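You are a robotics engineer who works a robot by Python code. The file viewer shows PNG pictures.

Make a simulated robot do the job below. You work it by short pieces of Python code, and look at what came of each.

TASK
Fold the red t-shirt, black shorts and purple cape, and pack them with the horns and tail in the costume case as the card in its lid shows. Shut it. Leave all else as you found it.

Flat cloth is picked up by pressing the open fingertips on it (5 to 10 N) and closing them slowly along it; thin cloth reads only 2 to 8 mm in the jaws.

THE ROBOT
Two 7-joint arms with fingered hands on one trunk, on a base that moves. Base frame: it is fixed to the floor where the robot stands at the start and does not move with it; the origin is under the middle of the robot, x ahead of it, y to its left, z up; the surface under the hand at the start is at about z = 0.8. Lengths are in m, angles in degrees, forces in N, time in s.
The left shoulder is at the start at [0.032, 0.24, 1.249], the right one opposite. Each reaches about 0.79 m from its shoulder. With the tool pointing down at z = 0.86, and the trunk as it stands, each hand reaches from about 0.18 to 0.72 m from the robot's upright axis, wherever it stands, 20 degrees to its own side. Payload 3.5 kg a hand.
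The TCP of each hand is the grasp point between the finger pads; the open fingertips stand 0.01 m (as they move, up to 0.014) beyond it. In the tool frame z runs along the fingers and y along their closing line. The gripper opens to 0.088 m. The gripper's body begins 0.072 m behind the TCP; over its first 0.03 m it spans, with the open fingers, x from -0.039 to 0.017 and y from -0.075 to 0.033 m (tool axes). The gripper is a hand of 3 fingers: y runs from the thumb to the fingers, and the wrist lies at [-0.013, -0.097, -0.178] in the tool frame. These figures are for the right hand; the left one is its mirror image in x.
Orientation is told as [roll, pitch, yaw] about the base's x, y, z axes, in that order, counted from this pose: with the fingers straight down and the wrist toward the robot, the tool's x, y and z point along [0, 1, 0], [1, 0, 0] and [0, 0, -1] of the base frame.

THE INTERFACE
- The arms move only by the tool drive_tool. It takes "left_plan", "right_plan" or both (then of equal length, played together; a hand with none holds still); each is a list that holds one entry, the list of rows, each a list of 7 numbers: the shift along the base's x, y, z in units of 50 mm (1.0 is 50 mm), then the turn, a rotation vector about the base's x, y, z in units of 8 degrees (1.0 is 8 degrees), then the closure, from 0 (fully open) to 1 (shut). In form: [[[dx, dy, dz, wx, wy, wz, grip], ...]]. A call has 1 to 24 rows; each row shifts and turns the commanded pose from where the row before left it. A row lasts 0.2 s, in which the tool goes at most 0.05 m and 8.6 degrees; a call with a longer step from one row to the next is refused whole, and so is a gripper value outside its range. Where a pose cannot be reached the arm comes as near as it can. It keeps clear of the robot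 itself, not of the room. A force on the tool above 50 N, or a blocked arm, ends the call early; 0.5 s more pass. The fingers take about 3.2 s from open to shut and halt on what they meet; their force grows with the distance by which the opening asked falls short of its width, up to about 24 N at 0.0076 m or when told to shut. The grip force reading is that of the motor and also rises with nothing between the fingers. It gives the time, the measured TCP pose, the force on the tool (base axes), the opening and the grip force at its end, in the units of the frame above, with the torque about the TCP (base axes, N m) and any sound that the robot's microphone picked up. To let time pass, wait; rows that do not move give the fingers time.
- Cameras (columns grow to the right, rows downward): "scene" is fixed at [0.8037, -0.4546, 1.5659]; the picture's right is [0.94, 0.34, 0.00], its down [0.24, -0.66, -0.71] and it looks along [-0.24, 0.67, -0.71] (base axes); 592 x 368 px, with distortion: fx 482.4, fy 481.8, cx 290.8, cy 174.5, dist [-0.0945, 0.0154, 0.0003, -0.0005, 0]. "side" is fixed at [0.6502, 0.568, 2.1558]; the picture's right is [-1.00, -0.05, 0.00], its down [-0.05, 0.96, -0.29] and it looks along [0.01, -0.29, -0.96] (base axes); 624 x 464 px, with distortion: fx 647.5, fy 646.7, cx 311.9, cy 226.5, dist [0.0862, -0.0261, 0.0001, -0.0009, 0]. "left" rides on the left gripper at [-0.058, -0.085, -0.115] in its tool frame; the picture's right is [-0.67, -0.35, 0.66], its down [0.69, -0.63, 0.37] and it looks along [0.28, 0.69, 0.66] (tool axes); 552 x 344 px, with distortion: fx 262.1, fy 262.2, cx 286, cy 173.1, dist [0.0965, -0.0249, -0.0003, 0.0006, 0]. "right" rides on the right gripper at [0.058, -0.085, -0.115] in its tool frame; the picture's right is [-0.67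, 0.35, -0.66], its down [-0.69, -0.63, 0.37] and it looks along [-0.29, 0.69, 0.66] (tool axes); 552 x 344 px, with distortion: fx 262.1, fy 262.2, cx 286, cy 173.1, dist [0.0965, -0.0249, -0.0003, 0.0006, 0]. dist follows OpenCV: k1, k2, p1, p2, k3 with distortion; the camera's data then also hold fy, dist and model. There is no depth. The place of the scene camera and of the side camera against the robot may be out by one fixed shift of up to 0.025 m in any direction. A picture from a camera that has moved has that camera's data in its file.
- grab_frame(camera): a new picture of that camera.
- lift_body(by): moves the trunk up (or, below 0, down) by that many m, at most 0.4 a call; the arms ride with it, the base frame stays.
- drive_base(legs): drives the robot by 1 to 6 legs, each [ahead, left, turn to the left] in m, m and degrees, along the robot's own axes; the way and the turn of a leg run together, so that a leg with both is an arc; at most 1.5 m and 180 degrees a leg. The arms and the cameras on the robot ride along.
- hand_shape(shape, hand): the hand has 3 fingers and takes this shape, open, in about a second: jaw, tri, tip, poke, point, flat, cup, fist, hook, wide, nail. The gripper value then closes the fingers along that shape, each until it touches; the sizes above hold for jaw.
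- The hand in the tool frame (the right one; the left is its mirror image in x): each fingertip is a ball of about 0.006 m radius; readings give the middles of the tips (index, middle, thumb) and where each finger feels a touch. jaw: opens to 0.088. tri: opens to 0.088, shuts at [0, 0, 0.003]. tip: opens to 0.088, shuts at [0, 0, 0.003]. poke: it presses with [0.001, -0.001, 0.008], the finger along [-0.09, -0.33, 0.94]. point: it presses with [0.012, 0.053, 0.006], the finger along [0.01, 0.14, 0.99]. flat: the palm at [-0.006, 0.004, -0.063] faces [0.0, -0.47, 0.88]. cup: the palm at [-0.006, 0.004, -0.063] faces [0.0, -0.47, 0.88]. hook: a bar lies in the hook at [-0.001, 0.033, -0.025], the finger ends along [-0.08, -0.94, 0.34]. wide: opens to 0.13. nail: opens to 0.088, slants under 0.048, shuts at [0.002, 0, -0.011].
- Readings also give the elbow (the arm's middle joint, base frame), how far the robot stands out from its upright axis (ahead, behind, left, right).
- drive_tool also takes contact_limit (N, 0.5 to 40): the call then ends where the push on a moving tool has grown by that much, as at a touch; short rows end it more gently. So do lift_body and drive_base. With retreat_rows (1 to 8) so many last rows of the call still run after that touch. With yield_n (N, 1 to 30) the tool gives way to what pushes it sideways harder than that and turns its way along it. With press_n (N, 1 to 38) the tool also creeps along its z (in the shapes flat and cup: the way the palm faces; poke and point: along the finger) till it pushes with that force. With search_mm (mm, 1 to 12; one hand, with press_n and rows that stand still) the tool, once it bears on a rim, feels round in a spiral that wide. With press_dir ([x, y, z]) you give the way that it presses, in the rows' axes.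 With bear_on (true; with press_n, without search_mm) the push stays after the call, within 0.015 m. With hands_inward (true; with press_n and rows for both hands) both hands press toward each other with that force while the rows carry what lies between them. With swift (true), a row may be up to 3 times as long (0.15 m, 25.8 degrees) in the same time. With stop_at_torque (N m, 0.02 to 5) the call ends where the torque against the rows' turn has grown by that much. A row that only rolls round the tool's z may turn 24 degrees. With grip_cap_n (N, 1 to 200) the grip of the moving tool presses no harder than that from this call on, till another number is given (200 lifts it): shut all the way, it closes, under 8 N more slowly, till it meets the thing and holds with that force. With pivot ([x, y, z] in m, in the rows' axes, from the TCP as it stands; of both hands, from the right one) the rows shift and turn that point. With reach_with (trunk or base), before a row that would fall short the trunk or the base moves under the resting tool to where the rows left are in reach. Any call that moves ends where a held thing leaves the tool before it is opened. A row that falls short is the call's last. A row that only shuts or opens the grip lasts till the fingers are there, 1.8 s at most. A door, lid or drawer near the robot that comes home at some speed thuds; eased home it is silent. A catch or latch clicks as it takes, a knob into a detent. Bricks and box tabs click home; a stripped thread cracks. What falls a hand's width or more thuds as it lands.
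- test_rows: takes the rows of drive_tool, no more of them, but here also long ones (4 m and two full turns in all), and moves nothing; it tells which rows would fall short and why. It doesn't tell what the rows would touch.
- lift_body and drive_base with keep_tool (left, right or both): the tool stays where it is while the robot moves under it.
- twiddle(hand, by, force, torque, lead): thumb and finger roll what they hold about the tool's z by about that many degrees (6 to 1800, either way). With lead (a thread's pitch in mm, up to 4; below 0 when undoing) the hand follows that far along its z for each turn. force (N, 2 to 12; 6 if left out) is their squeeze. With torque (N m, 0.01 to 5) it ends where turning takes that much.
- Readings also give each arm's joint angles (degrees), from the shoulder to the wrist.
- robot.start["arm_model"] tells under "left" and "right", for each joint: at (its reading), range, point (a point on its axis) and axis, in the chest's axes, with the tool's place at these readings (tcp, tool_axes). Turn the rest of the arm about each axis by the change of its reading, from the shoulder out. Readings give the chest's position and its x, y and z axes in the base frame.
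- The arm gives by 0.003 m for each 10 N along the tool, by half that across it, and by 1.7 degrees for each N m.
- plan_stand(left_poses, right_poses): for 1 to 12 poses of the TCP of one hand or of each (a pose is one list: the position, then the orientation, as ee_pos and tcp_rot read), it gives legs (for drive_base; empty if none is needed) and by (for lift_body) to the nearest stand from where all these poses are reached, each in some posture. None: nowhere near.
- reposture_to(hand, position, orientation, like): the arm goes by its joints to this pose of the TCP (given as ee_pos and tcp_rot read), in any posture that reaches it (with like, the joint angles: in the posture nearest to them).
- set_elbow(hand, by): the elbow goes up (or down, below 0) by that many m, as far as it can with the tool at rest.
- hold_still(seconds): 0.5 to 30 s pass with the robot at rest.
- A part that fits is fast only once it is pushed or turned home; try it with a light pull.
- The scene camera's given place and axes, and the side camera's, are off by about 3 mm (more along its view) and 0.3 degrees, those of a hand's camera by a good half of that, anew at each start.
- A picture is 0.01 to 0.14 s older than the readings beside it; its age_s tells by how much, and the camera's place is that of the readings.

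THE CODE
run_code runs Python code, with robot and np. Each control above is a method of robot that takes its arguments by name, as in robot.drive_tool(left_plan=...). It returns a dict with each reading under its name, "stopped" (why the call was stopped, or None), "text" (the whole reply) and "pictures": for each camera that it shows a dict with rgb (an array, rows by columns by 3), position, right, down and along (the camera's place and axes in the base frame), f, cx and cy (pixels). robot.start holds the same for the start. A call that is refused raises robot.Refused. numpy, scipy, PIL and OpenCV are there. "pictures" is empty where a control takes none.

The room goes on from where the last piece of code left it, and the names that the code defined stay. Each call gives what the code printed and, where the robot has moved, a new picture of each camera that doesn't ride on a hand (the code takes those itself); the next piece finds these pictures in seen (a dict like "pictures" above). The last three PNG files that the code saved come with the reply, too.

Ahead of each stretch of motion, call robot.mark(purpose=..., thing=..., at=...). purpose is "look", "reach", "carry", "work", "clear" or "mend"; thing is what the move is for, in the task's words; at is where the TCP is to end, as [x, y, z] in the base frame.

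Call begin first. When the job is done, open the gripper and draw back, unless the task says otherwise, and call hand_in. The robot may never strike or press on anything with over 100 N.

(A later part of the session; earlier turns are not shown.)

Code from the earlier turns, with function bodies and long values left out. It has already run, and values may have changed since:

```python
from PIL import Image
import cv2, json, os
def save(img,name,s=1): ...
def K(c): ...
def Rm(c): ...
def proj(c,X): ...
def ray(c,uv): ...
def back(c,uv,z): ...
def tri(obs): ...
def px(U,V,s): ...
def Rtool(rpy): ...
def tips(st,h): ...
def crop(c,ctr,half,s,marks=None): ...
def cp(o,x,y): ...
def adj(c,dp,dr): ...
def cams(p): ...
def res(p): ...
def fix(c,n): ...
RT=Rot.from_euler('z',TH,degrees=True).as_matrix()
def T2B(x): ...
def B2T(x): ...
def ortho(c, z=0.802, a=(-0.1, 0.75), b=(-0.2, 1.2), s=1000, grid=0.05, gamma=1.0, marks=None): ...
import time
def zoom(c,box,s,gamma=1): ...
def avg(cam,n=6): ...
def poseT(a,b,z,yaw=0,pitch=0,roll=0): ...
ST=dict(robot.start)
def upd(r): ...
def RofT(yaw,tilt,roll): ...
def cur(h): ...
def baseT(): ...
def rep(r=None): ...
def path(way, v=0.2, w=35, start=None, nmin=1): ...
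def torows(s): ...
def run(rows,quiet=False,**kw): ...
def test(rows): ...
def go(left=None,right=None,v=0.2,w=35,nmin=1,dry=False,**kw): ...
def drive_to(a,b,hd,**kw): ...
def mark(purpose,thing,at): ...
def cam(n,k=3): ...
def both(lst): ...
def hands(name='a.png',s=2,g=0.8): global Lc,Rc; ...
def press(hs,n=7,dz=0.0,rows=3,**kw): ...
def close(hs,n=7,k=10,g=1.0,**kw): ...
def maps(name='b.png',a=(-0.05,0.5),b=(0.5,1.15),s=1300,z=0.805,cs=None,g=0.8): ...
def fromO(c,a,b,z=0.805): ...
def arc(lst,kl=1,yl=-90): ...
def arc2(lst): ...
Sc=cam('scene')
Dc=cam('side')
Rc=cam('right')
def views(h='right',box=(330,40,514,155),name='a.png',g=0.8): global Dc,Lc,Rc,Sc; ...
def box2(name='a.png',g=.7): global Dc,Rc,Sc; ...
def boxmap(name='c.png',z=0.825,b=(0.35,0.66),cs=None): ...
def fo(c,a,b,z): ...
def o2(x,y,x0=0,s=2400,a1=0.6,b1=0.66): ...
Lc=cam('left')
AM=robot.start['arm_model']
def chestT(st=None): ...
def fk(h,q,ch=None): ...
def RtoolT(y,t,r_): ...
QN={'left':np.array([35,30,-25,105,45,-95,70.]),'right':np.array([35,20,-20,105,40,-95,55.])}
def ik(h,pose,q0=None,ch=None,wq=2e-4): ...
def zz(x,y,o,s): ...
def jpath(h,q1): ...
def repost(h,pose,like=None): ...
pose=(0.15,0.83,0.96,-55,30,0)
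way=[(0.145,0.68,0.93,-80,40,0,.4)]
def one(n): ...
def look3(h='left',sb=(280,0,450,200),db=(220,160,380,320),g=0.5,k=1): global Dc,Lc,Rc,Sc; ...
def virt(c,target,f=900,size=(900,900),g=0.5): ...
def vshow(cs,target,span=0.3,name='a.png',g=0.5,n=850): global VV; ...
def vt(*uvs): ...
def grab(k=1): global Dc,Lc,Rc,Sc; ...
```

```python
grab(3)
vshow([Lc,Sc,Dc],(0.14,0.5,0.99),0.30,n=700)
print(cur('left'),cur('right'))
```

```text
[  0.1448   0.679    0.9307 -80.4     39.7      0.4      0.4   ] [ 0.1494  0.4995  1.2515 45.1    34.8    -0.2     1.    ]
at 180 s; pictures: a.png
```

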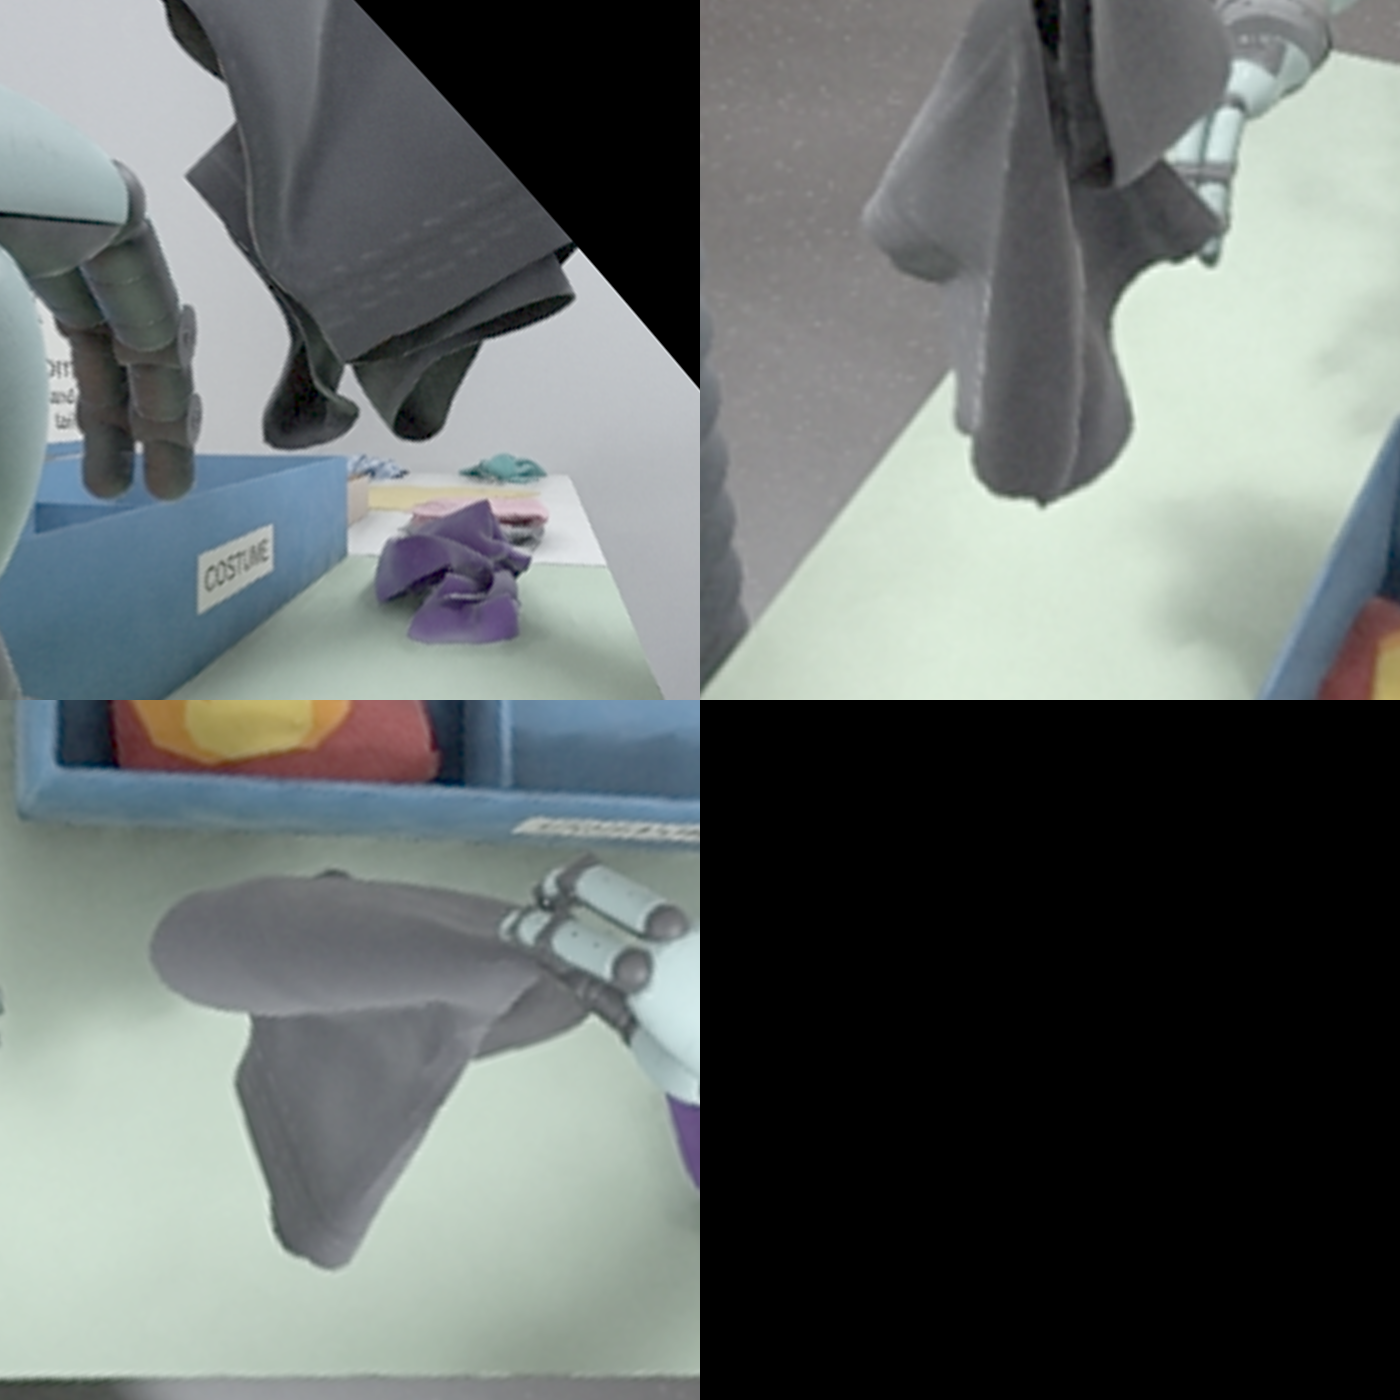

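```python
c1=vt((347,362),(238,1080))
vt((572,248),(335,1268),(865,215))
vt((188,177),(1225,228))
vt((275,280),(250,1020))
vt((300,447),(1040,503))
vt((420,440),(965,430))
def vproj(p):
    n=VV[0]['rgb'].shape[0]
    return [np.round(np.array(proj(V,T2B(np.array(p)))).ravel()[:2]+[(i%2)*n,(i//2)*n]) for i,V in enumerate(VV)]
print(vproj(c1))
print(Lc['position'],B2T(Lc['position']))
hands('b.png',2,0.5)
```

```text
[0.1279 0.5475 0.9817] [[np.float64(3.4), np.float64(0.1)], [np.float64(-0.7), np.float64(-2.8)]]
[0.0465 0.5143 1.0254] [[np.float64(5.6), np.float64(2.2)], [np.float64(2.8), np.float64(-2.1)], [np.float64(3.6), np.float64(-2.0)]]
[0.2115 0.5112 1.0678] [[np.float64(0.2), np.float64(0.1)], [np.float64(0.2), np.float64(-0.1)]]
[0.1523 0.5499 1.0122] [[np.float64(9.8), np.float64(0.6)], [np.float64(-2.8), np.float64(-8.2)]]
[0.1667 0.4545 0.9474] [[np.float64(20.0), np.float64(-2.5)], [np.float64(23.1), np.float64(3.7)]]
[0.1117 0.4769 0.9517] [[np.float64(4.2), np.float64(-1.5)], [np.float64(4.2), np.float64(1.9)]]
[array([350., 362.]), array([1069.,  297.]), array([ 237., 1077.])]
[0.6893 0.5651 0.9649] [0.0629 0.8069 0.9649]
at 180 s; pictures: b.png
```

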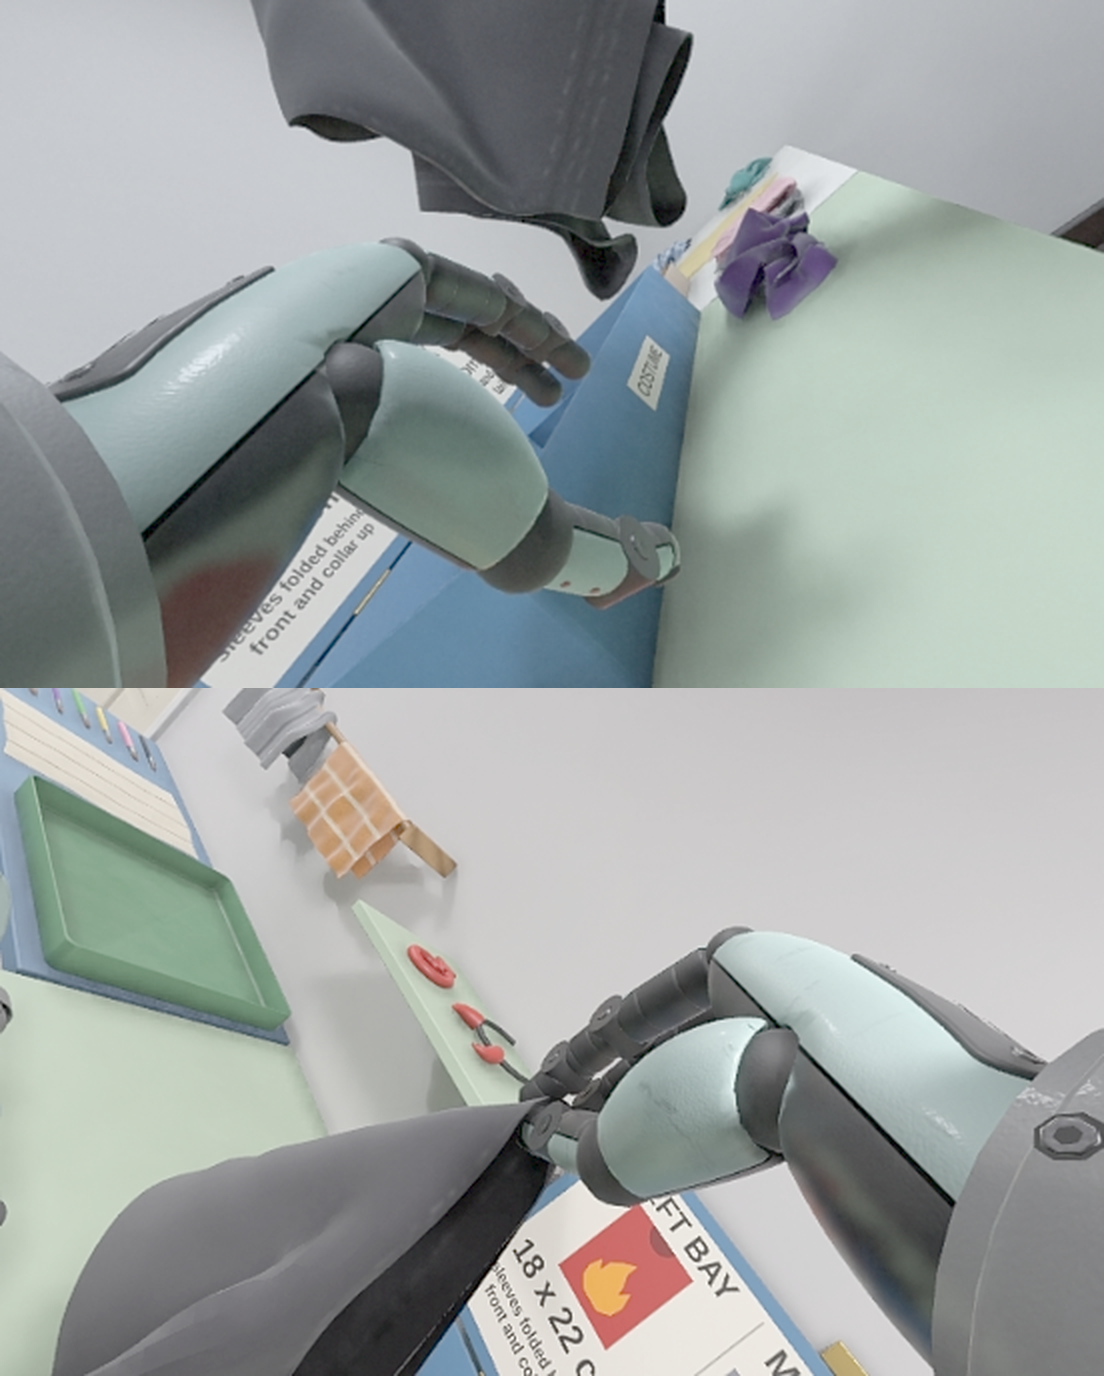

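```python
print(AM['left']['range'], QN)
for yaw,tilt,roll in [(-73,0,70),(-73,0,85),(-73,0,100),(-73,15,95),(-95,0,95),(-55,0,95),(107,0,-95),(80,0,-95),(65,0,-95)]:
    for q0 in (None,[36,50,-72,71,-23,58,37]):
        print((yaw,tilt,roll),ik('left',np.array([0.128,0.546,0.995,yaw,tilt,roll]),q0))
```

```text
[[-66.0, 170.0], [-23.0, 147.0], [-147.0, 147.0], [2.0, 144.0], [-164.0, 164.0], [-164.0, 164.0], [-172.0, 172.0]] {'left': array([ 35.,  30., -25., 105.,  45., -95.,  70.]), 'right': array([ 35.,  20., -20., 105.,  40., -95.,  55.])}
(-73, 0, 70) (array([ 43.,  31., -92., 112., -12., -86.,  45.]), np.float64(0.0), np.float64(0.0), array([-0.04,  0.87,  1.15]))
(-73, 0, 70) (array([  9.,  21., -58., 111., -28., -55.,   1.]), np.float64(0.0), np.float64(0.0), array([-0.19,  0.84,  1.06]))
(-73, 0, 85) (array([  45.,   27., -101.,  104.,  -21.,  -97.,   54.]), np.float64(0.0), np.float64(0.0), array([-0.03,  0.84,  1.15]))
(-73, 0, 85) (array([ -0.,  15., -53., 103., -63., -40.,   6.]), np.float64(0.0), np.float64(0.0), array([-0.24,  0.82,  1.05]))
(-73, 0, 100) (array([  47.,   22., -109.,   93.,  -26., -108.,   60.]), np.float64(0.0), np.float64(0.0), array([-0.03,  0.82,  1.14]))
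(-73, 0, 100) (array([  7.,  18., -62.,  93., -84., -52.,  30.]), np.float64(0.0), np.float64(0.0), array([-0.21,  0.83,  1.05]))
(-73, 15, 95) (array([  43.,   21., -106.,   90.,  -32., -109.,   75.]), np.float64(0.0), np.float64(0.0), array([-0.04,  0.82,  1.13]))
(-73, 15, 95) (array([  8.,  17., -63.,  90., -87., -59.,  52.]), np.float64(0.0), np.float64(0.0), array([-0.2 ,  0.82,  1.05]))
(-95, 0, 95) (array([  55.,   32., -116.,  100.,  -45.,  -86.,   66.]), np.float64(0.0), np.float64(0.0), array([-0.01,  0.86,  1.19]))
(-95, 0, 95) (array([ 17.,  34., -69., 100., -89., -37.,  45.]), np.float64(0.0), np.float64(0.0), array([-0.16,  0.9 ,  1.09]))
(-55, 0, 95) (array([  41.,   14.,  -99.,   89.,  -12., -121.,   59.]), np.float64(0.0), np.float64(0.0), array([-0.05,  0.78,  1.12]))
(-55, 0, 95) (array([  1.,   4., -55.,  88., -78., -63.,  22.]), np.float64(0.0), np.float64(0.0), array([-0.23,  0.76,  1.04]))
(107, 0, -95) (array([-16., -21., -37.,  98., -77., -73., 170.]), np.float64(0.0536), np.float64(33.6), array([-0.3 ,  0.64,  1.07]))
(107, 0, -95) (array([ 24., -21., -54.,  40.,  40., 152., -39.]), np.float64(0.0001), np.float64(0.0), array([-0.14,  0.62,  1.1 ]))
(80, 0, -95) (array([-23., -21., -32., 100., -86., -44., 170.]), np.float64(0.0305), np.float64(20.7), array([-0.33,  0.64,  1.08]))
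(80, 0, -95) (array([-10., -20., -32.,  72.,  34.,  75.,   1.]), np.float64(0.0), np.float64(0.0), array([-0.28,  0.64,  1.07]))
(65, 0, -95) (array([-24., -18., -29., 101., -90., -27., 170.]), np.float64(0.0217), np.float64(15.1), array([-0.34,  0.65,  1.07]))
(65, 0, -95) (array([-14., -12., -33.,  82.,  40.,  53.,  11.]), np.float64(0.0), np.float64(0.0), array([-0.3 ,  0.68,  1.06]))
at 180 s; pictures: none, as the robot has not moved
```

```python
q,_,_,_=ik('left',np.array([0.115,0.585,0.94,-80,0,92]),[20,30,-70,95,-40,-50,30]);print(q)
jpath('left',q)
print(go(left=[(0.115,0.585,0.94,-80,0,92,0.5)],dry=True))
```

```text
[ 19.  31. -80.  92. -70. -63.  48.]
[0.14 0.68 0.93] elb [-0.08  0.96  1.19] wr [0.12 0.87 1.01]
[0.13 0.67 0.88] elb [-0.09  0.95  1.17] wr [0.1  0.84 0.99]
[0.13 0.66 0.84] elb [-0.09  0.94  1.16] wr [0.08 0.81 0.97]
[0.13 0.65 0.82] elb [-0.1   0.93  1.15] wr [0.06 0.78 0.96]
[0.13 0.64 0.81] elb [-0.11  0.92  1.13] wr [0.03 0.75 0.95]
[0.13 0.63 0.82] elb [-0.12  0.92  1.12] wr [0.   0.72 0.94]
[0.14 0.61 0.85] elb [-0.13  0.91  1.11] wr [-0.02  0.7   0.94]
[0.13 0.59 0.89] elb [-0.14  0.9   1.1 ] wr [-0.05  0.67  0.94]
[0.12 0.58 0.94] elb [-0.15  0.89  1.09] wr [-0.07  0.65  0.95]
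TEST n=16 k=1 ['every row is in reach']
True
at 180 s; pictures: scene, side
```

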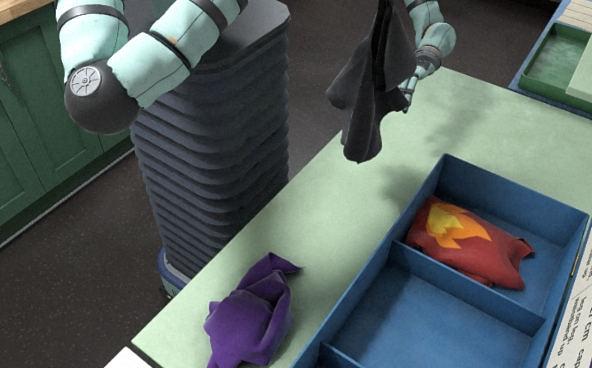

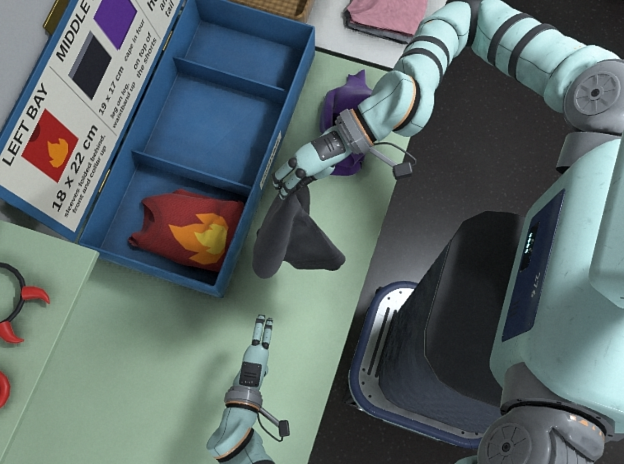

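```python
def sim(h,way,q0=None,start=None,ch=None,every=2):
    rows,S=path({h:way},start=({h:np.array(start,float)} if start is not None else None))
    q=np.array(ST[h+'_joint angles'],float) if q0 is None else np.array(q0,float)
    for i,s in enumerate(S[h][1:]):
        q,e,ea,elb=ik(h,s[:6],q,ch,wq=1e-3)
        if i%every==0 or i==len(S[h])-2: print(np.round(s[:6],2),q,e,ea,elb)
    return q
sim('left',[(0.115,0.585,0.94,-80,0,92,0.5)])
mark('reach','black shorts (waist corner)',(0.128,0.553,0.997))
r=go(left=[(0.115,0.585,0.94,-80,0,92,0.5)])
grab(2); vshow([Lc,Sc,Dc],(0.128,0.55,0.98),0.25,n=700)
```

```text
[  0.14   0.68   0.93 -80.39  38.38   3.45] [ 35.  51. -70.  74. -22.  52.  37.] 0.0 0.0 [-0.09  0.96  1.19]
[  0.14   0.66   0.93 -80.33  33.08  15.67] [ 28.  54. -65.  89. -19.  29.  37.] 0.0 0.0 [-0.12  0.98  1.18]
[  0.14   0.65   0.93 -80.28  27.79  27.88] [ 21.  53. -60.  99. -20.   9.  34.] 0.0 0.0 [-0.14  0.98  1.16]
[  0.13   0.64   0.93 -80.23  22.5   40.09] [ 14.  48. -56. 105. -25.  -7.  30.] 0.0 0.0 [-0.17  0.96  1.14]
[  0.13   0.63   0.94 -80.17  17.2   52.31] [  7.  41. -52. 107. -35. -16.  25.] 0.0 0.0 [-0.2   0.94  1.11]
[  0.12   0.61   0.94 -80.12  11.91  64.52] [  0.  32. -48. 105. -53. -19.  22.] 0.0001 0.0 [-0.24  0.9   1.08]
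[  0.12   0.6    0.94 -80.07   6.62  76.73] [ -2.  26. -49. 100. -80. -24.  34.] 0.0001 0.1 [-0.25  0.87  1.06]
[  0.12   0.59   0.94 -80.01   1.32  88.95] [  1.  25. -56.  94. -95. -36.  44.] 0.0 0.0 [-0.24  0.86  1.06]
[  0.12   0.58   0.94 -80.     0.    92.  ] [  1.  24. -57.  92. -97. -39.  45.] 0.0 0.0 [-0.23  0.86  1.06]
  l [0.1153 0.5853 0.9395] [-80.2  -0.1  91.8] open 0.044 gf 0.0 F [-0.6  2.4  0.7] q [  -2   22  -52   92 -106  -33   47] elb [-0.25  0.85  1.06]
  r [0.1501 0.4986 1.2515] [45.1 34.8 -0.1] open 0.0008 gf 24.0 F [-1.   2.6 -0.5] q [ 46  45 -37 134  53 -68  59] elb [-0.03  0.11  1.22]
  t 183.7 base [-0.269  0.519  0.   ] chest [-0.295  0.52   1.344]
at 184 s; pictures: scene, side, a.png
```

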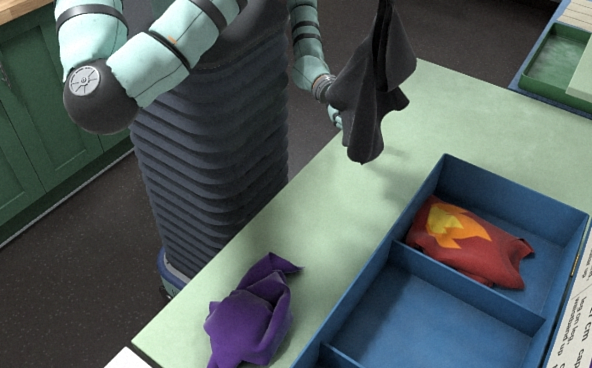

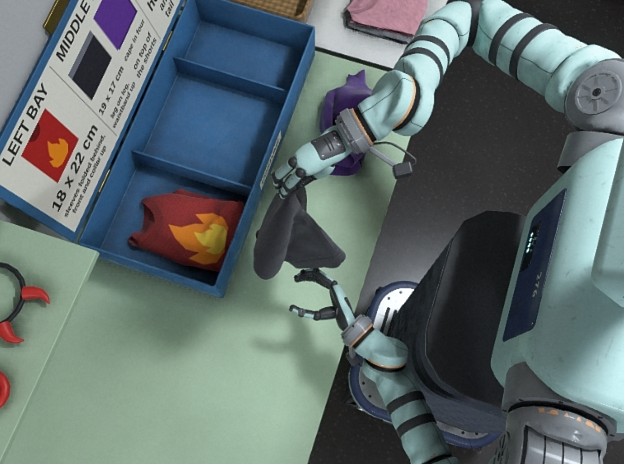

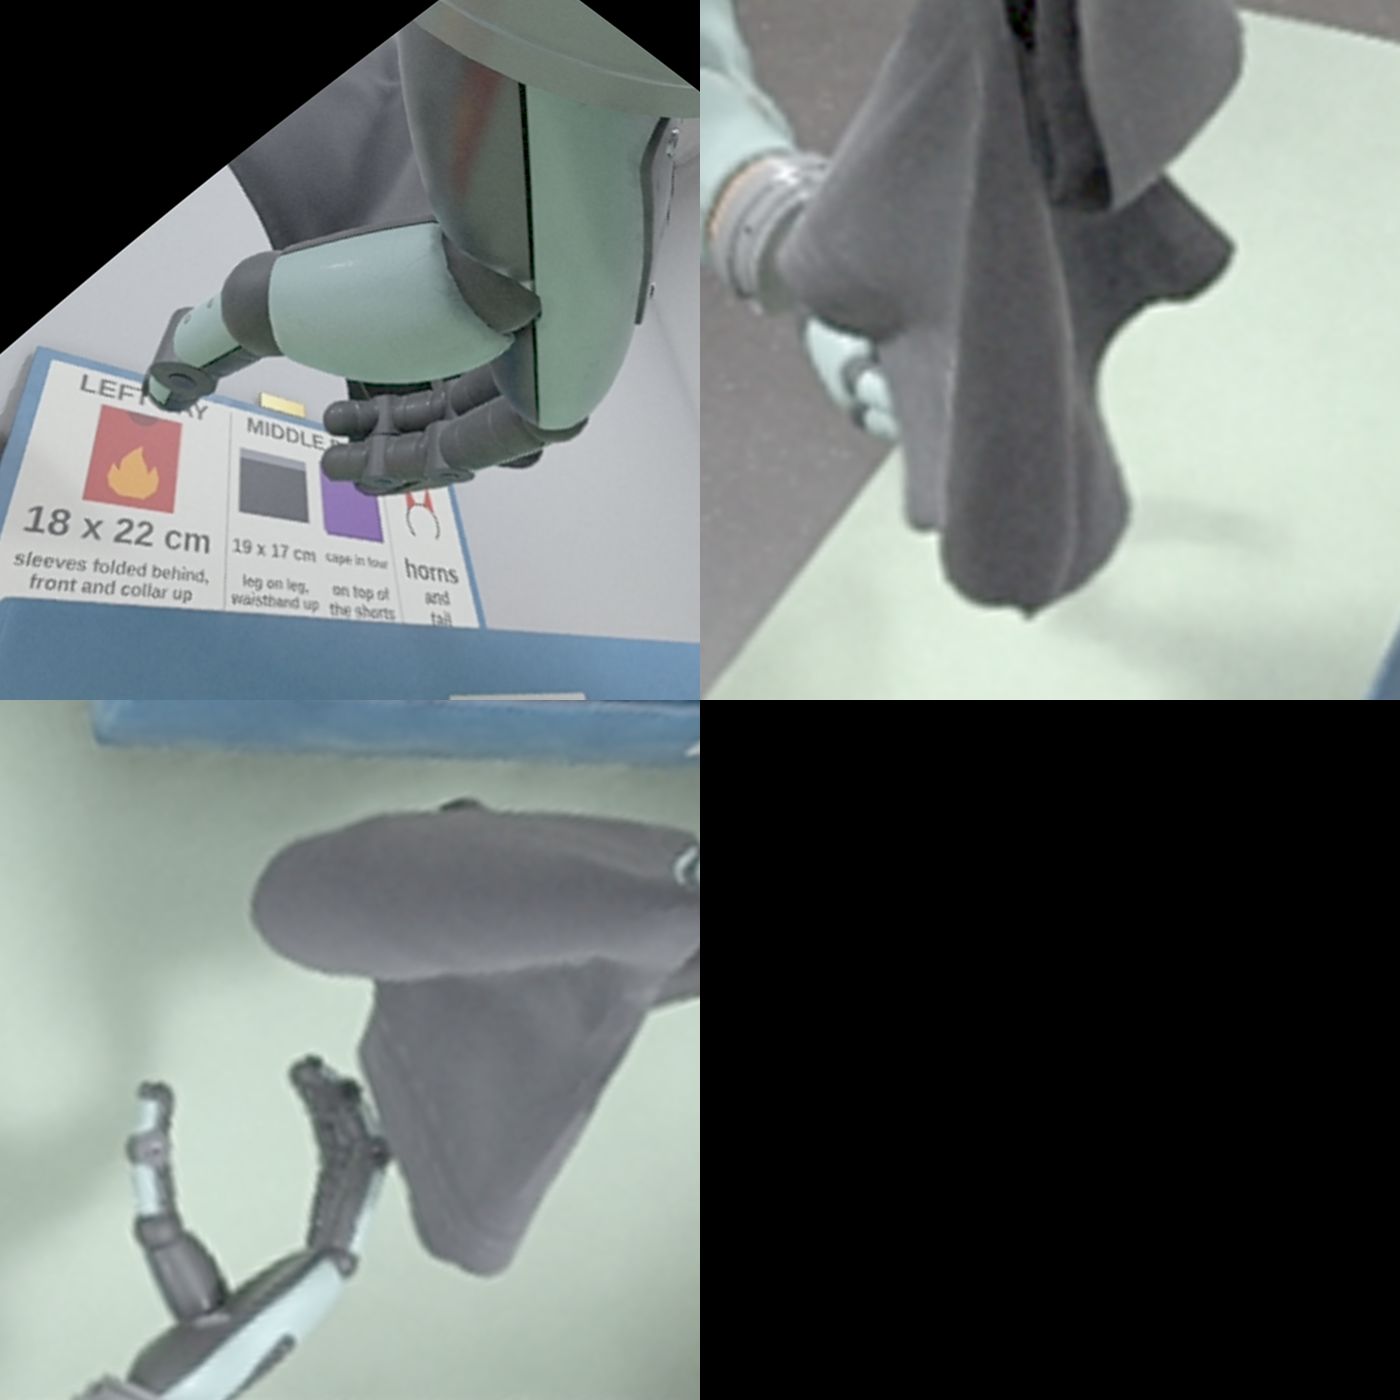

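```python
way=[(0.12,0.552,0.95,-76,0,102,0.5),(0.123,0.546,0.998,-74,0,108,0.5)]
if go(left=way,v=0.08,dry=True): r=go(left=way,v=0.08)
grab(2); vshow([Lc,Sc,Dc],(0.128,0.55,0.99),0.2,n=700)
```

```text
TEST n=7 k=1 ['every row is in reach']
  l [0.1235 0.5464 0.9984] [-74.    0.2 108.2] open 0.044 gf 0.1 F [0.3 2.8 1.6] q [   0   13  -53   88 -112  -47   42] elb [-0.24  0.81  1.05]
  r [0.1502 0.4984 1.2515] [45.1 34.8 -0.1] open 0.0005 gf 24.0 F [-1.3  2.4 -0.3] q [ 46  45 -37 134  53 -68  59] elb [-0.03  0.11  1.22]
  t 186.0 base [-0.269  0.519  0.   ] chest [-0.295  0.519  1.344]
at 187 s; pictures: scene, side, a.png
```

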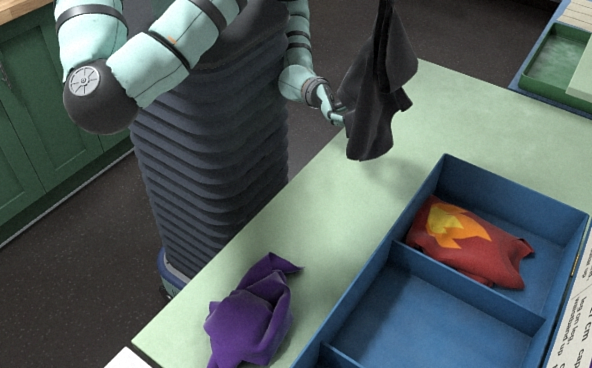

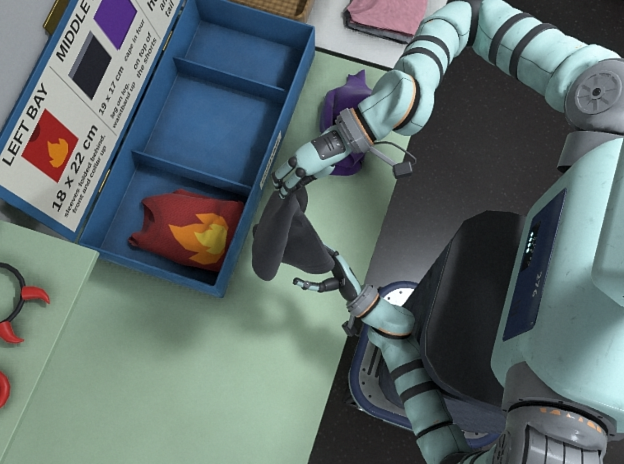

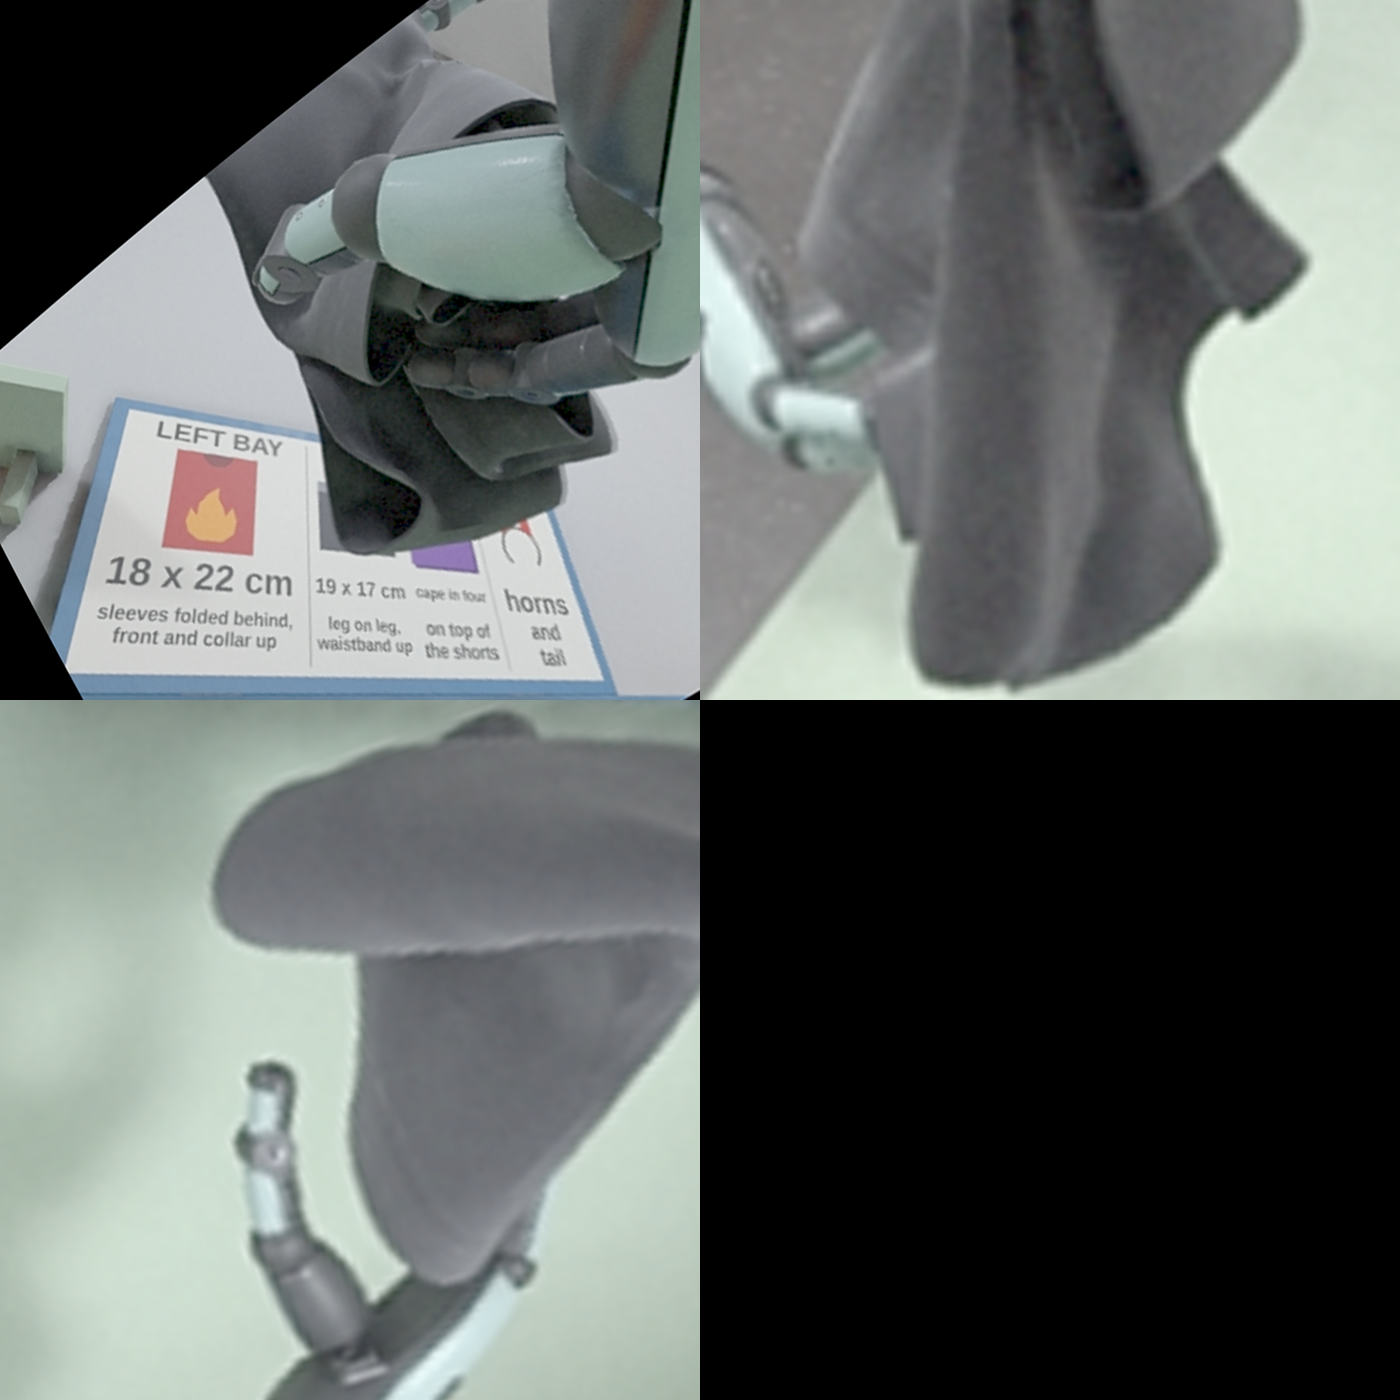

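```python
grab(3); vshow([Lc,Sc,Dc],(0.135,0.548,1.0),0.14,n=700,g=0.45)
def vray(uv,axis,val):
    n=VV[0]['rgb'].shape[0];V=VV[int(uv[0]//n)+2*int(uv[1]//n)]
    d=V['along']+V['right']*(uv[0]%n-V['cx'])/V['f']+V['down']*(uv[1]%n-V['cy'])/V['f']
    p=B2T(V['position']);d=B2T(V['position']+d)-p
    return p+d*(val-p[axis])/d[axis]
print(VV[0].keys())
def tips(h):
    P=cur(h);R=RtoolT(*P[3:6]);o=0.006+ST[h+'_opening']/2 if h+'_opening' in ST else 0.028
    sx=-1 if h=='left' else 1
    return [P[:3]+R@np.array(x) for x in([0.005*sx,o,0.003],[-0.009*sx,o,0.003],[0,-o,0.003])]
print([k for k in ST])
for t in tips('left'): print(t,vproj(t))
```

```text
dict_keys(['position', 'right', 'down', 'along', 'f', 'fy', 'cx', 'cy', 'dist', 'rgb'])
['stopped', 'text', 'clock', 'left_ee_pos', 'left_tcp_rot', 'left_wrist_force', 'left_ft_torque', 'left_opening', 'left_gripper_force', 'left_shape', 'left_fingertips', 'left_joint angles', 'left_elbow', 'right_ee_pos', 'right_tcp_rot', 'right_wrist_force', 'right_ft_torque', 'right_opening', 'right_gripper_force', 'right_shape', 'right_fingertips', 'right_joint angles', 'right_elbow', 'trunk travel left (down, up)', 'robot x, y, heading', 'stands out', 'chest position', 'chest axes', 'pictures', 'arm_model', "left joints allow a turn about the tool's z of", "right joints allow a turn about the tool's z of", 'left_mean force', 'right_mean force', 'stopped in row 3 (right hand)']
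[0.1355 0.5207 0.9947] [array([469., 402.]), array([997., 448.]), array([ 476., 1053.])]
[0.1312 0.5196 1.008 ] [array([479., 341.]), array([975., 392.]), array([ 498., 1068.])]
[0.1185 0.5741 0.9992] [array([251., 270.]), array([1026.,  265.]), array([ 221., 1130.])]
at 187 s; pictures: a.png
```

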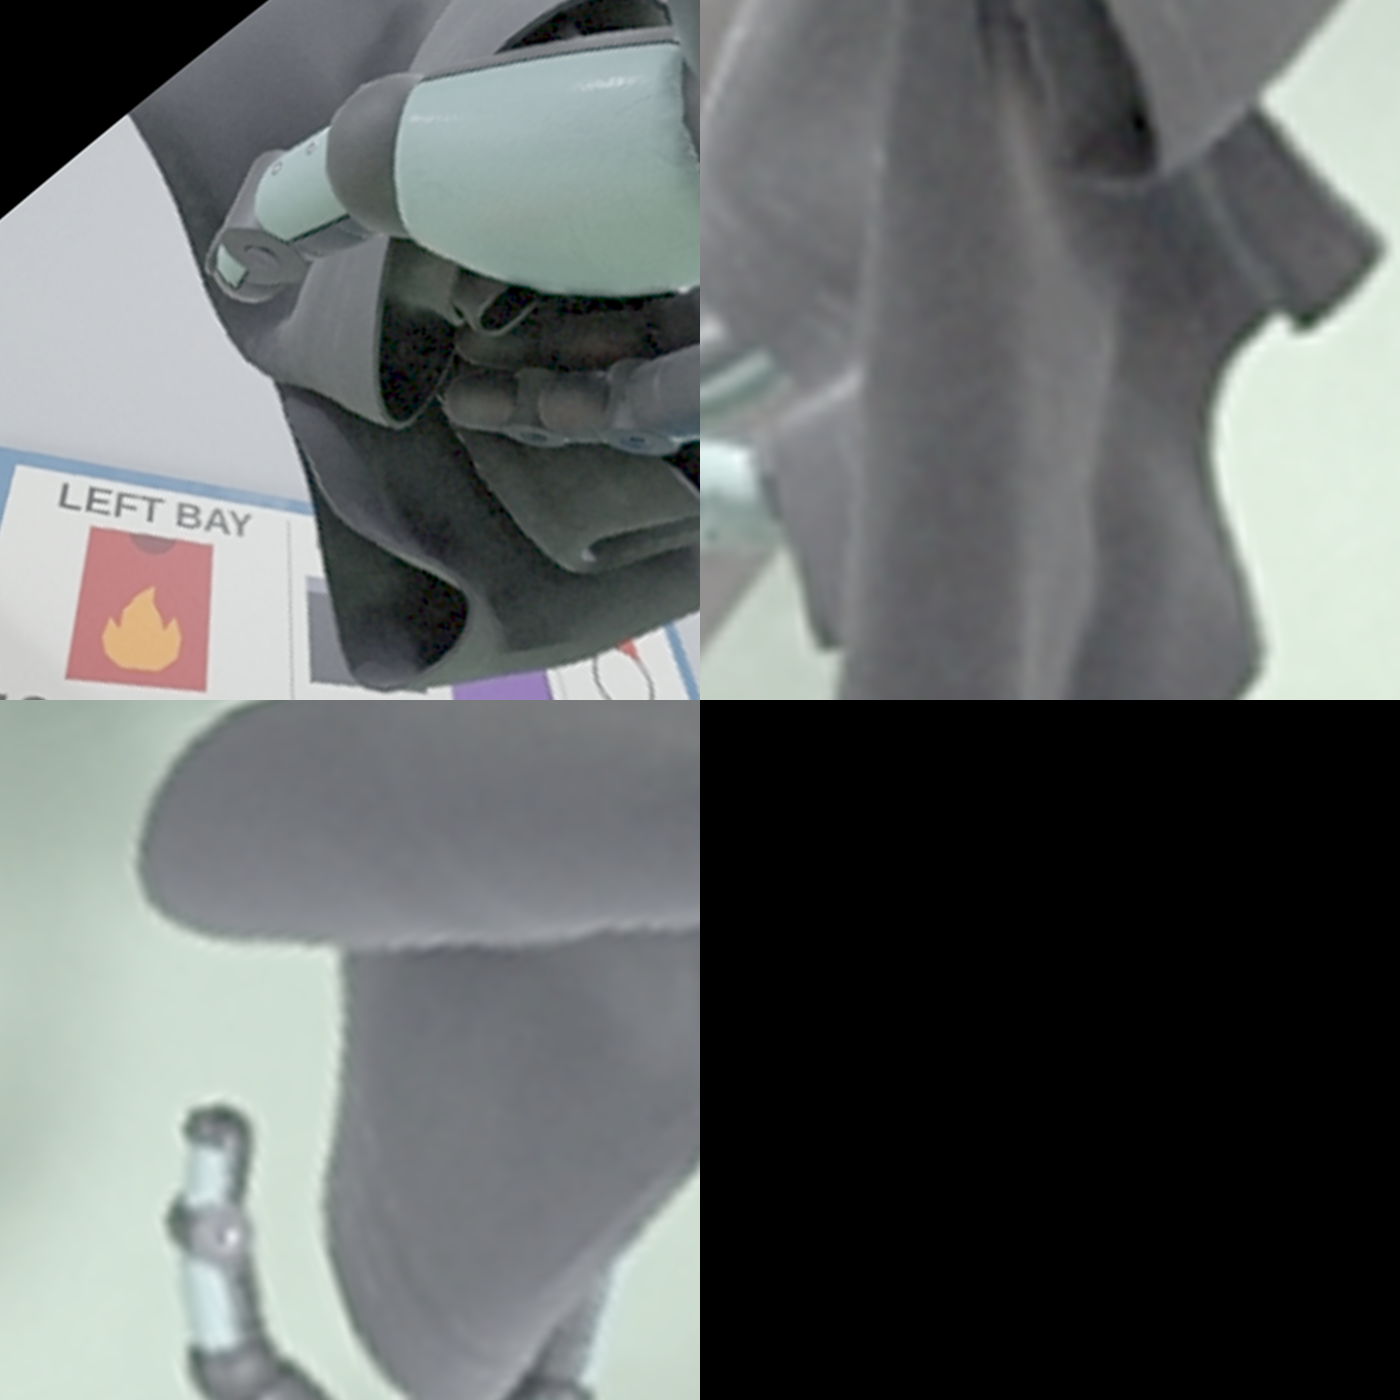

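```python
for uv in [(397,428),(380,330),(388,245),(250,360),(455,340),(490,330)]:
    print(uv,[np.round(vray(uv,1,b),3) for b in (0.535,0.548,0.556)])
print([np.round(vray((326,1210),2,z),3) for z in (1.0,1.02,1.04)],[np.round(vray((345,960),2,z),3) for z in (1.0,1.02,1.04)])
```

```text
(397, 428) [array([0.141, 0.535, 0.988]), array([0.116, 0.548, 0.973]), array([0.101, 0.556, 0.963])]
(380, 330) [array([0.147, 0.535, 1.017]), array([0.121, 0.548, 0.996]), array([0.105, 0.556, 0.983])]
(388, 245) [array([0.142, 0.535, 1.038]), array([0.117, 0.548, 1.013]), array([0.102, 0.556, 0.998])]
(250, 360) [array([0.254, 0.535, 1.074]), array([0.207, 0.548, 1.042]), array([0.179, 0.556, 1.022])]
(455, 340) [array([0.117, 0.535, 0.994]), array([0.096, 0.548, 0.978]), array([0.084, 0.556, 0.967])]
(490, 330) [array([0.105, 0.535, 0.989]), array([0.087, 0.548, 0.974]), array([0.076, 0.556, 0.964])]
[array([0.103, 0.553, 1.   ]), array([0.101, 0.557, 1.02 ]), array([0.1  , 0.561, 1.04 ])] [array([0.153, 0.549, 1.   ]), array([0.151, 0.553, 1.02 ]), array([0.148, 0.558, 1.04 ])]
at 187 s; pictures: none, as the robot has not moved
```

```python
r=go(left=[(0.131,0.545,0.999,-74,0,108,0.7),(0.137,0.544,1.0,-74,0,108,0.9)],nmin=6,quiet=True)
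r=close(['left'],0,3)
grab(2); vshow([Lc,Sc,Dc],(0.135,0.548,1.0),0.16,n=700,g=0.45)
```

```text
l [0.1369 0.5438 1.0001] [-74.   -0.3 108. ] open 0.0027 gf 23.5 F [-1.8  2.8  1.9] q [   2   12  -52   87 -111  -45   41] elb [-0.23  0.8   1.05]
  r [0.1499 0.4983 1.2518] [45.1 34.8 -0.1] open 0.0005 gf 24.6 F [-1.1  2.2 -0.8] q [ 46  45 -37 134  53 -69  59] elb [-0.03  0.11  1.22]
  t 190.3 base [-0.269  0.519  0.   ] chest [-0.295  0.519  1.344]
at 191 s; pictures: scene, side, a.png
```

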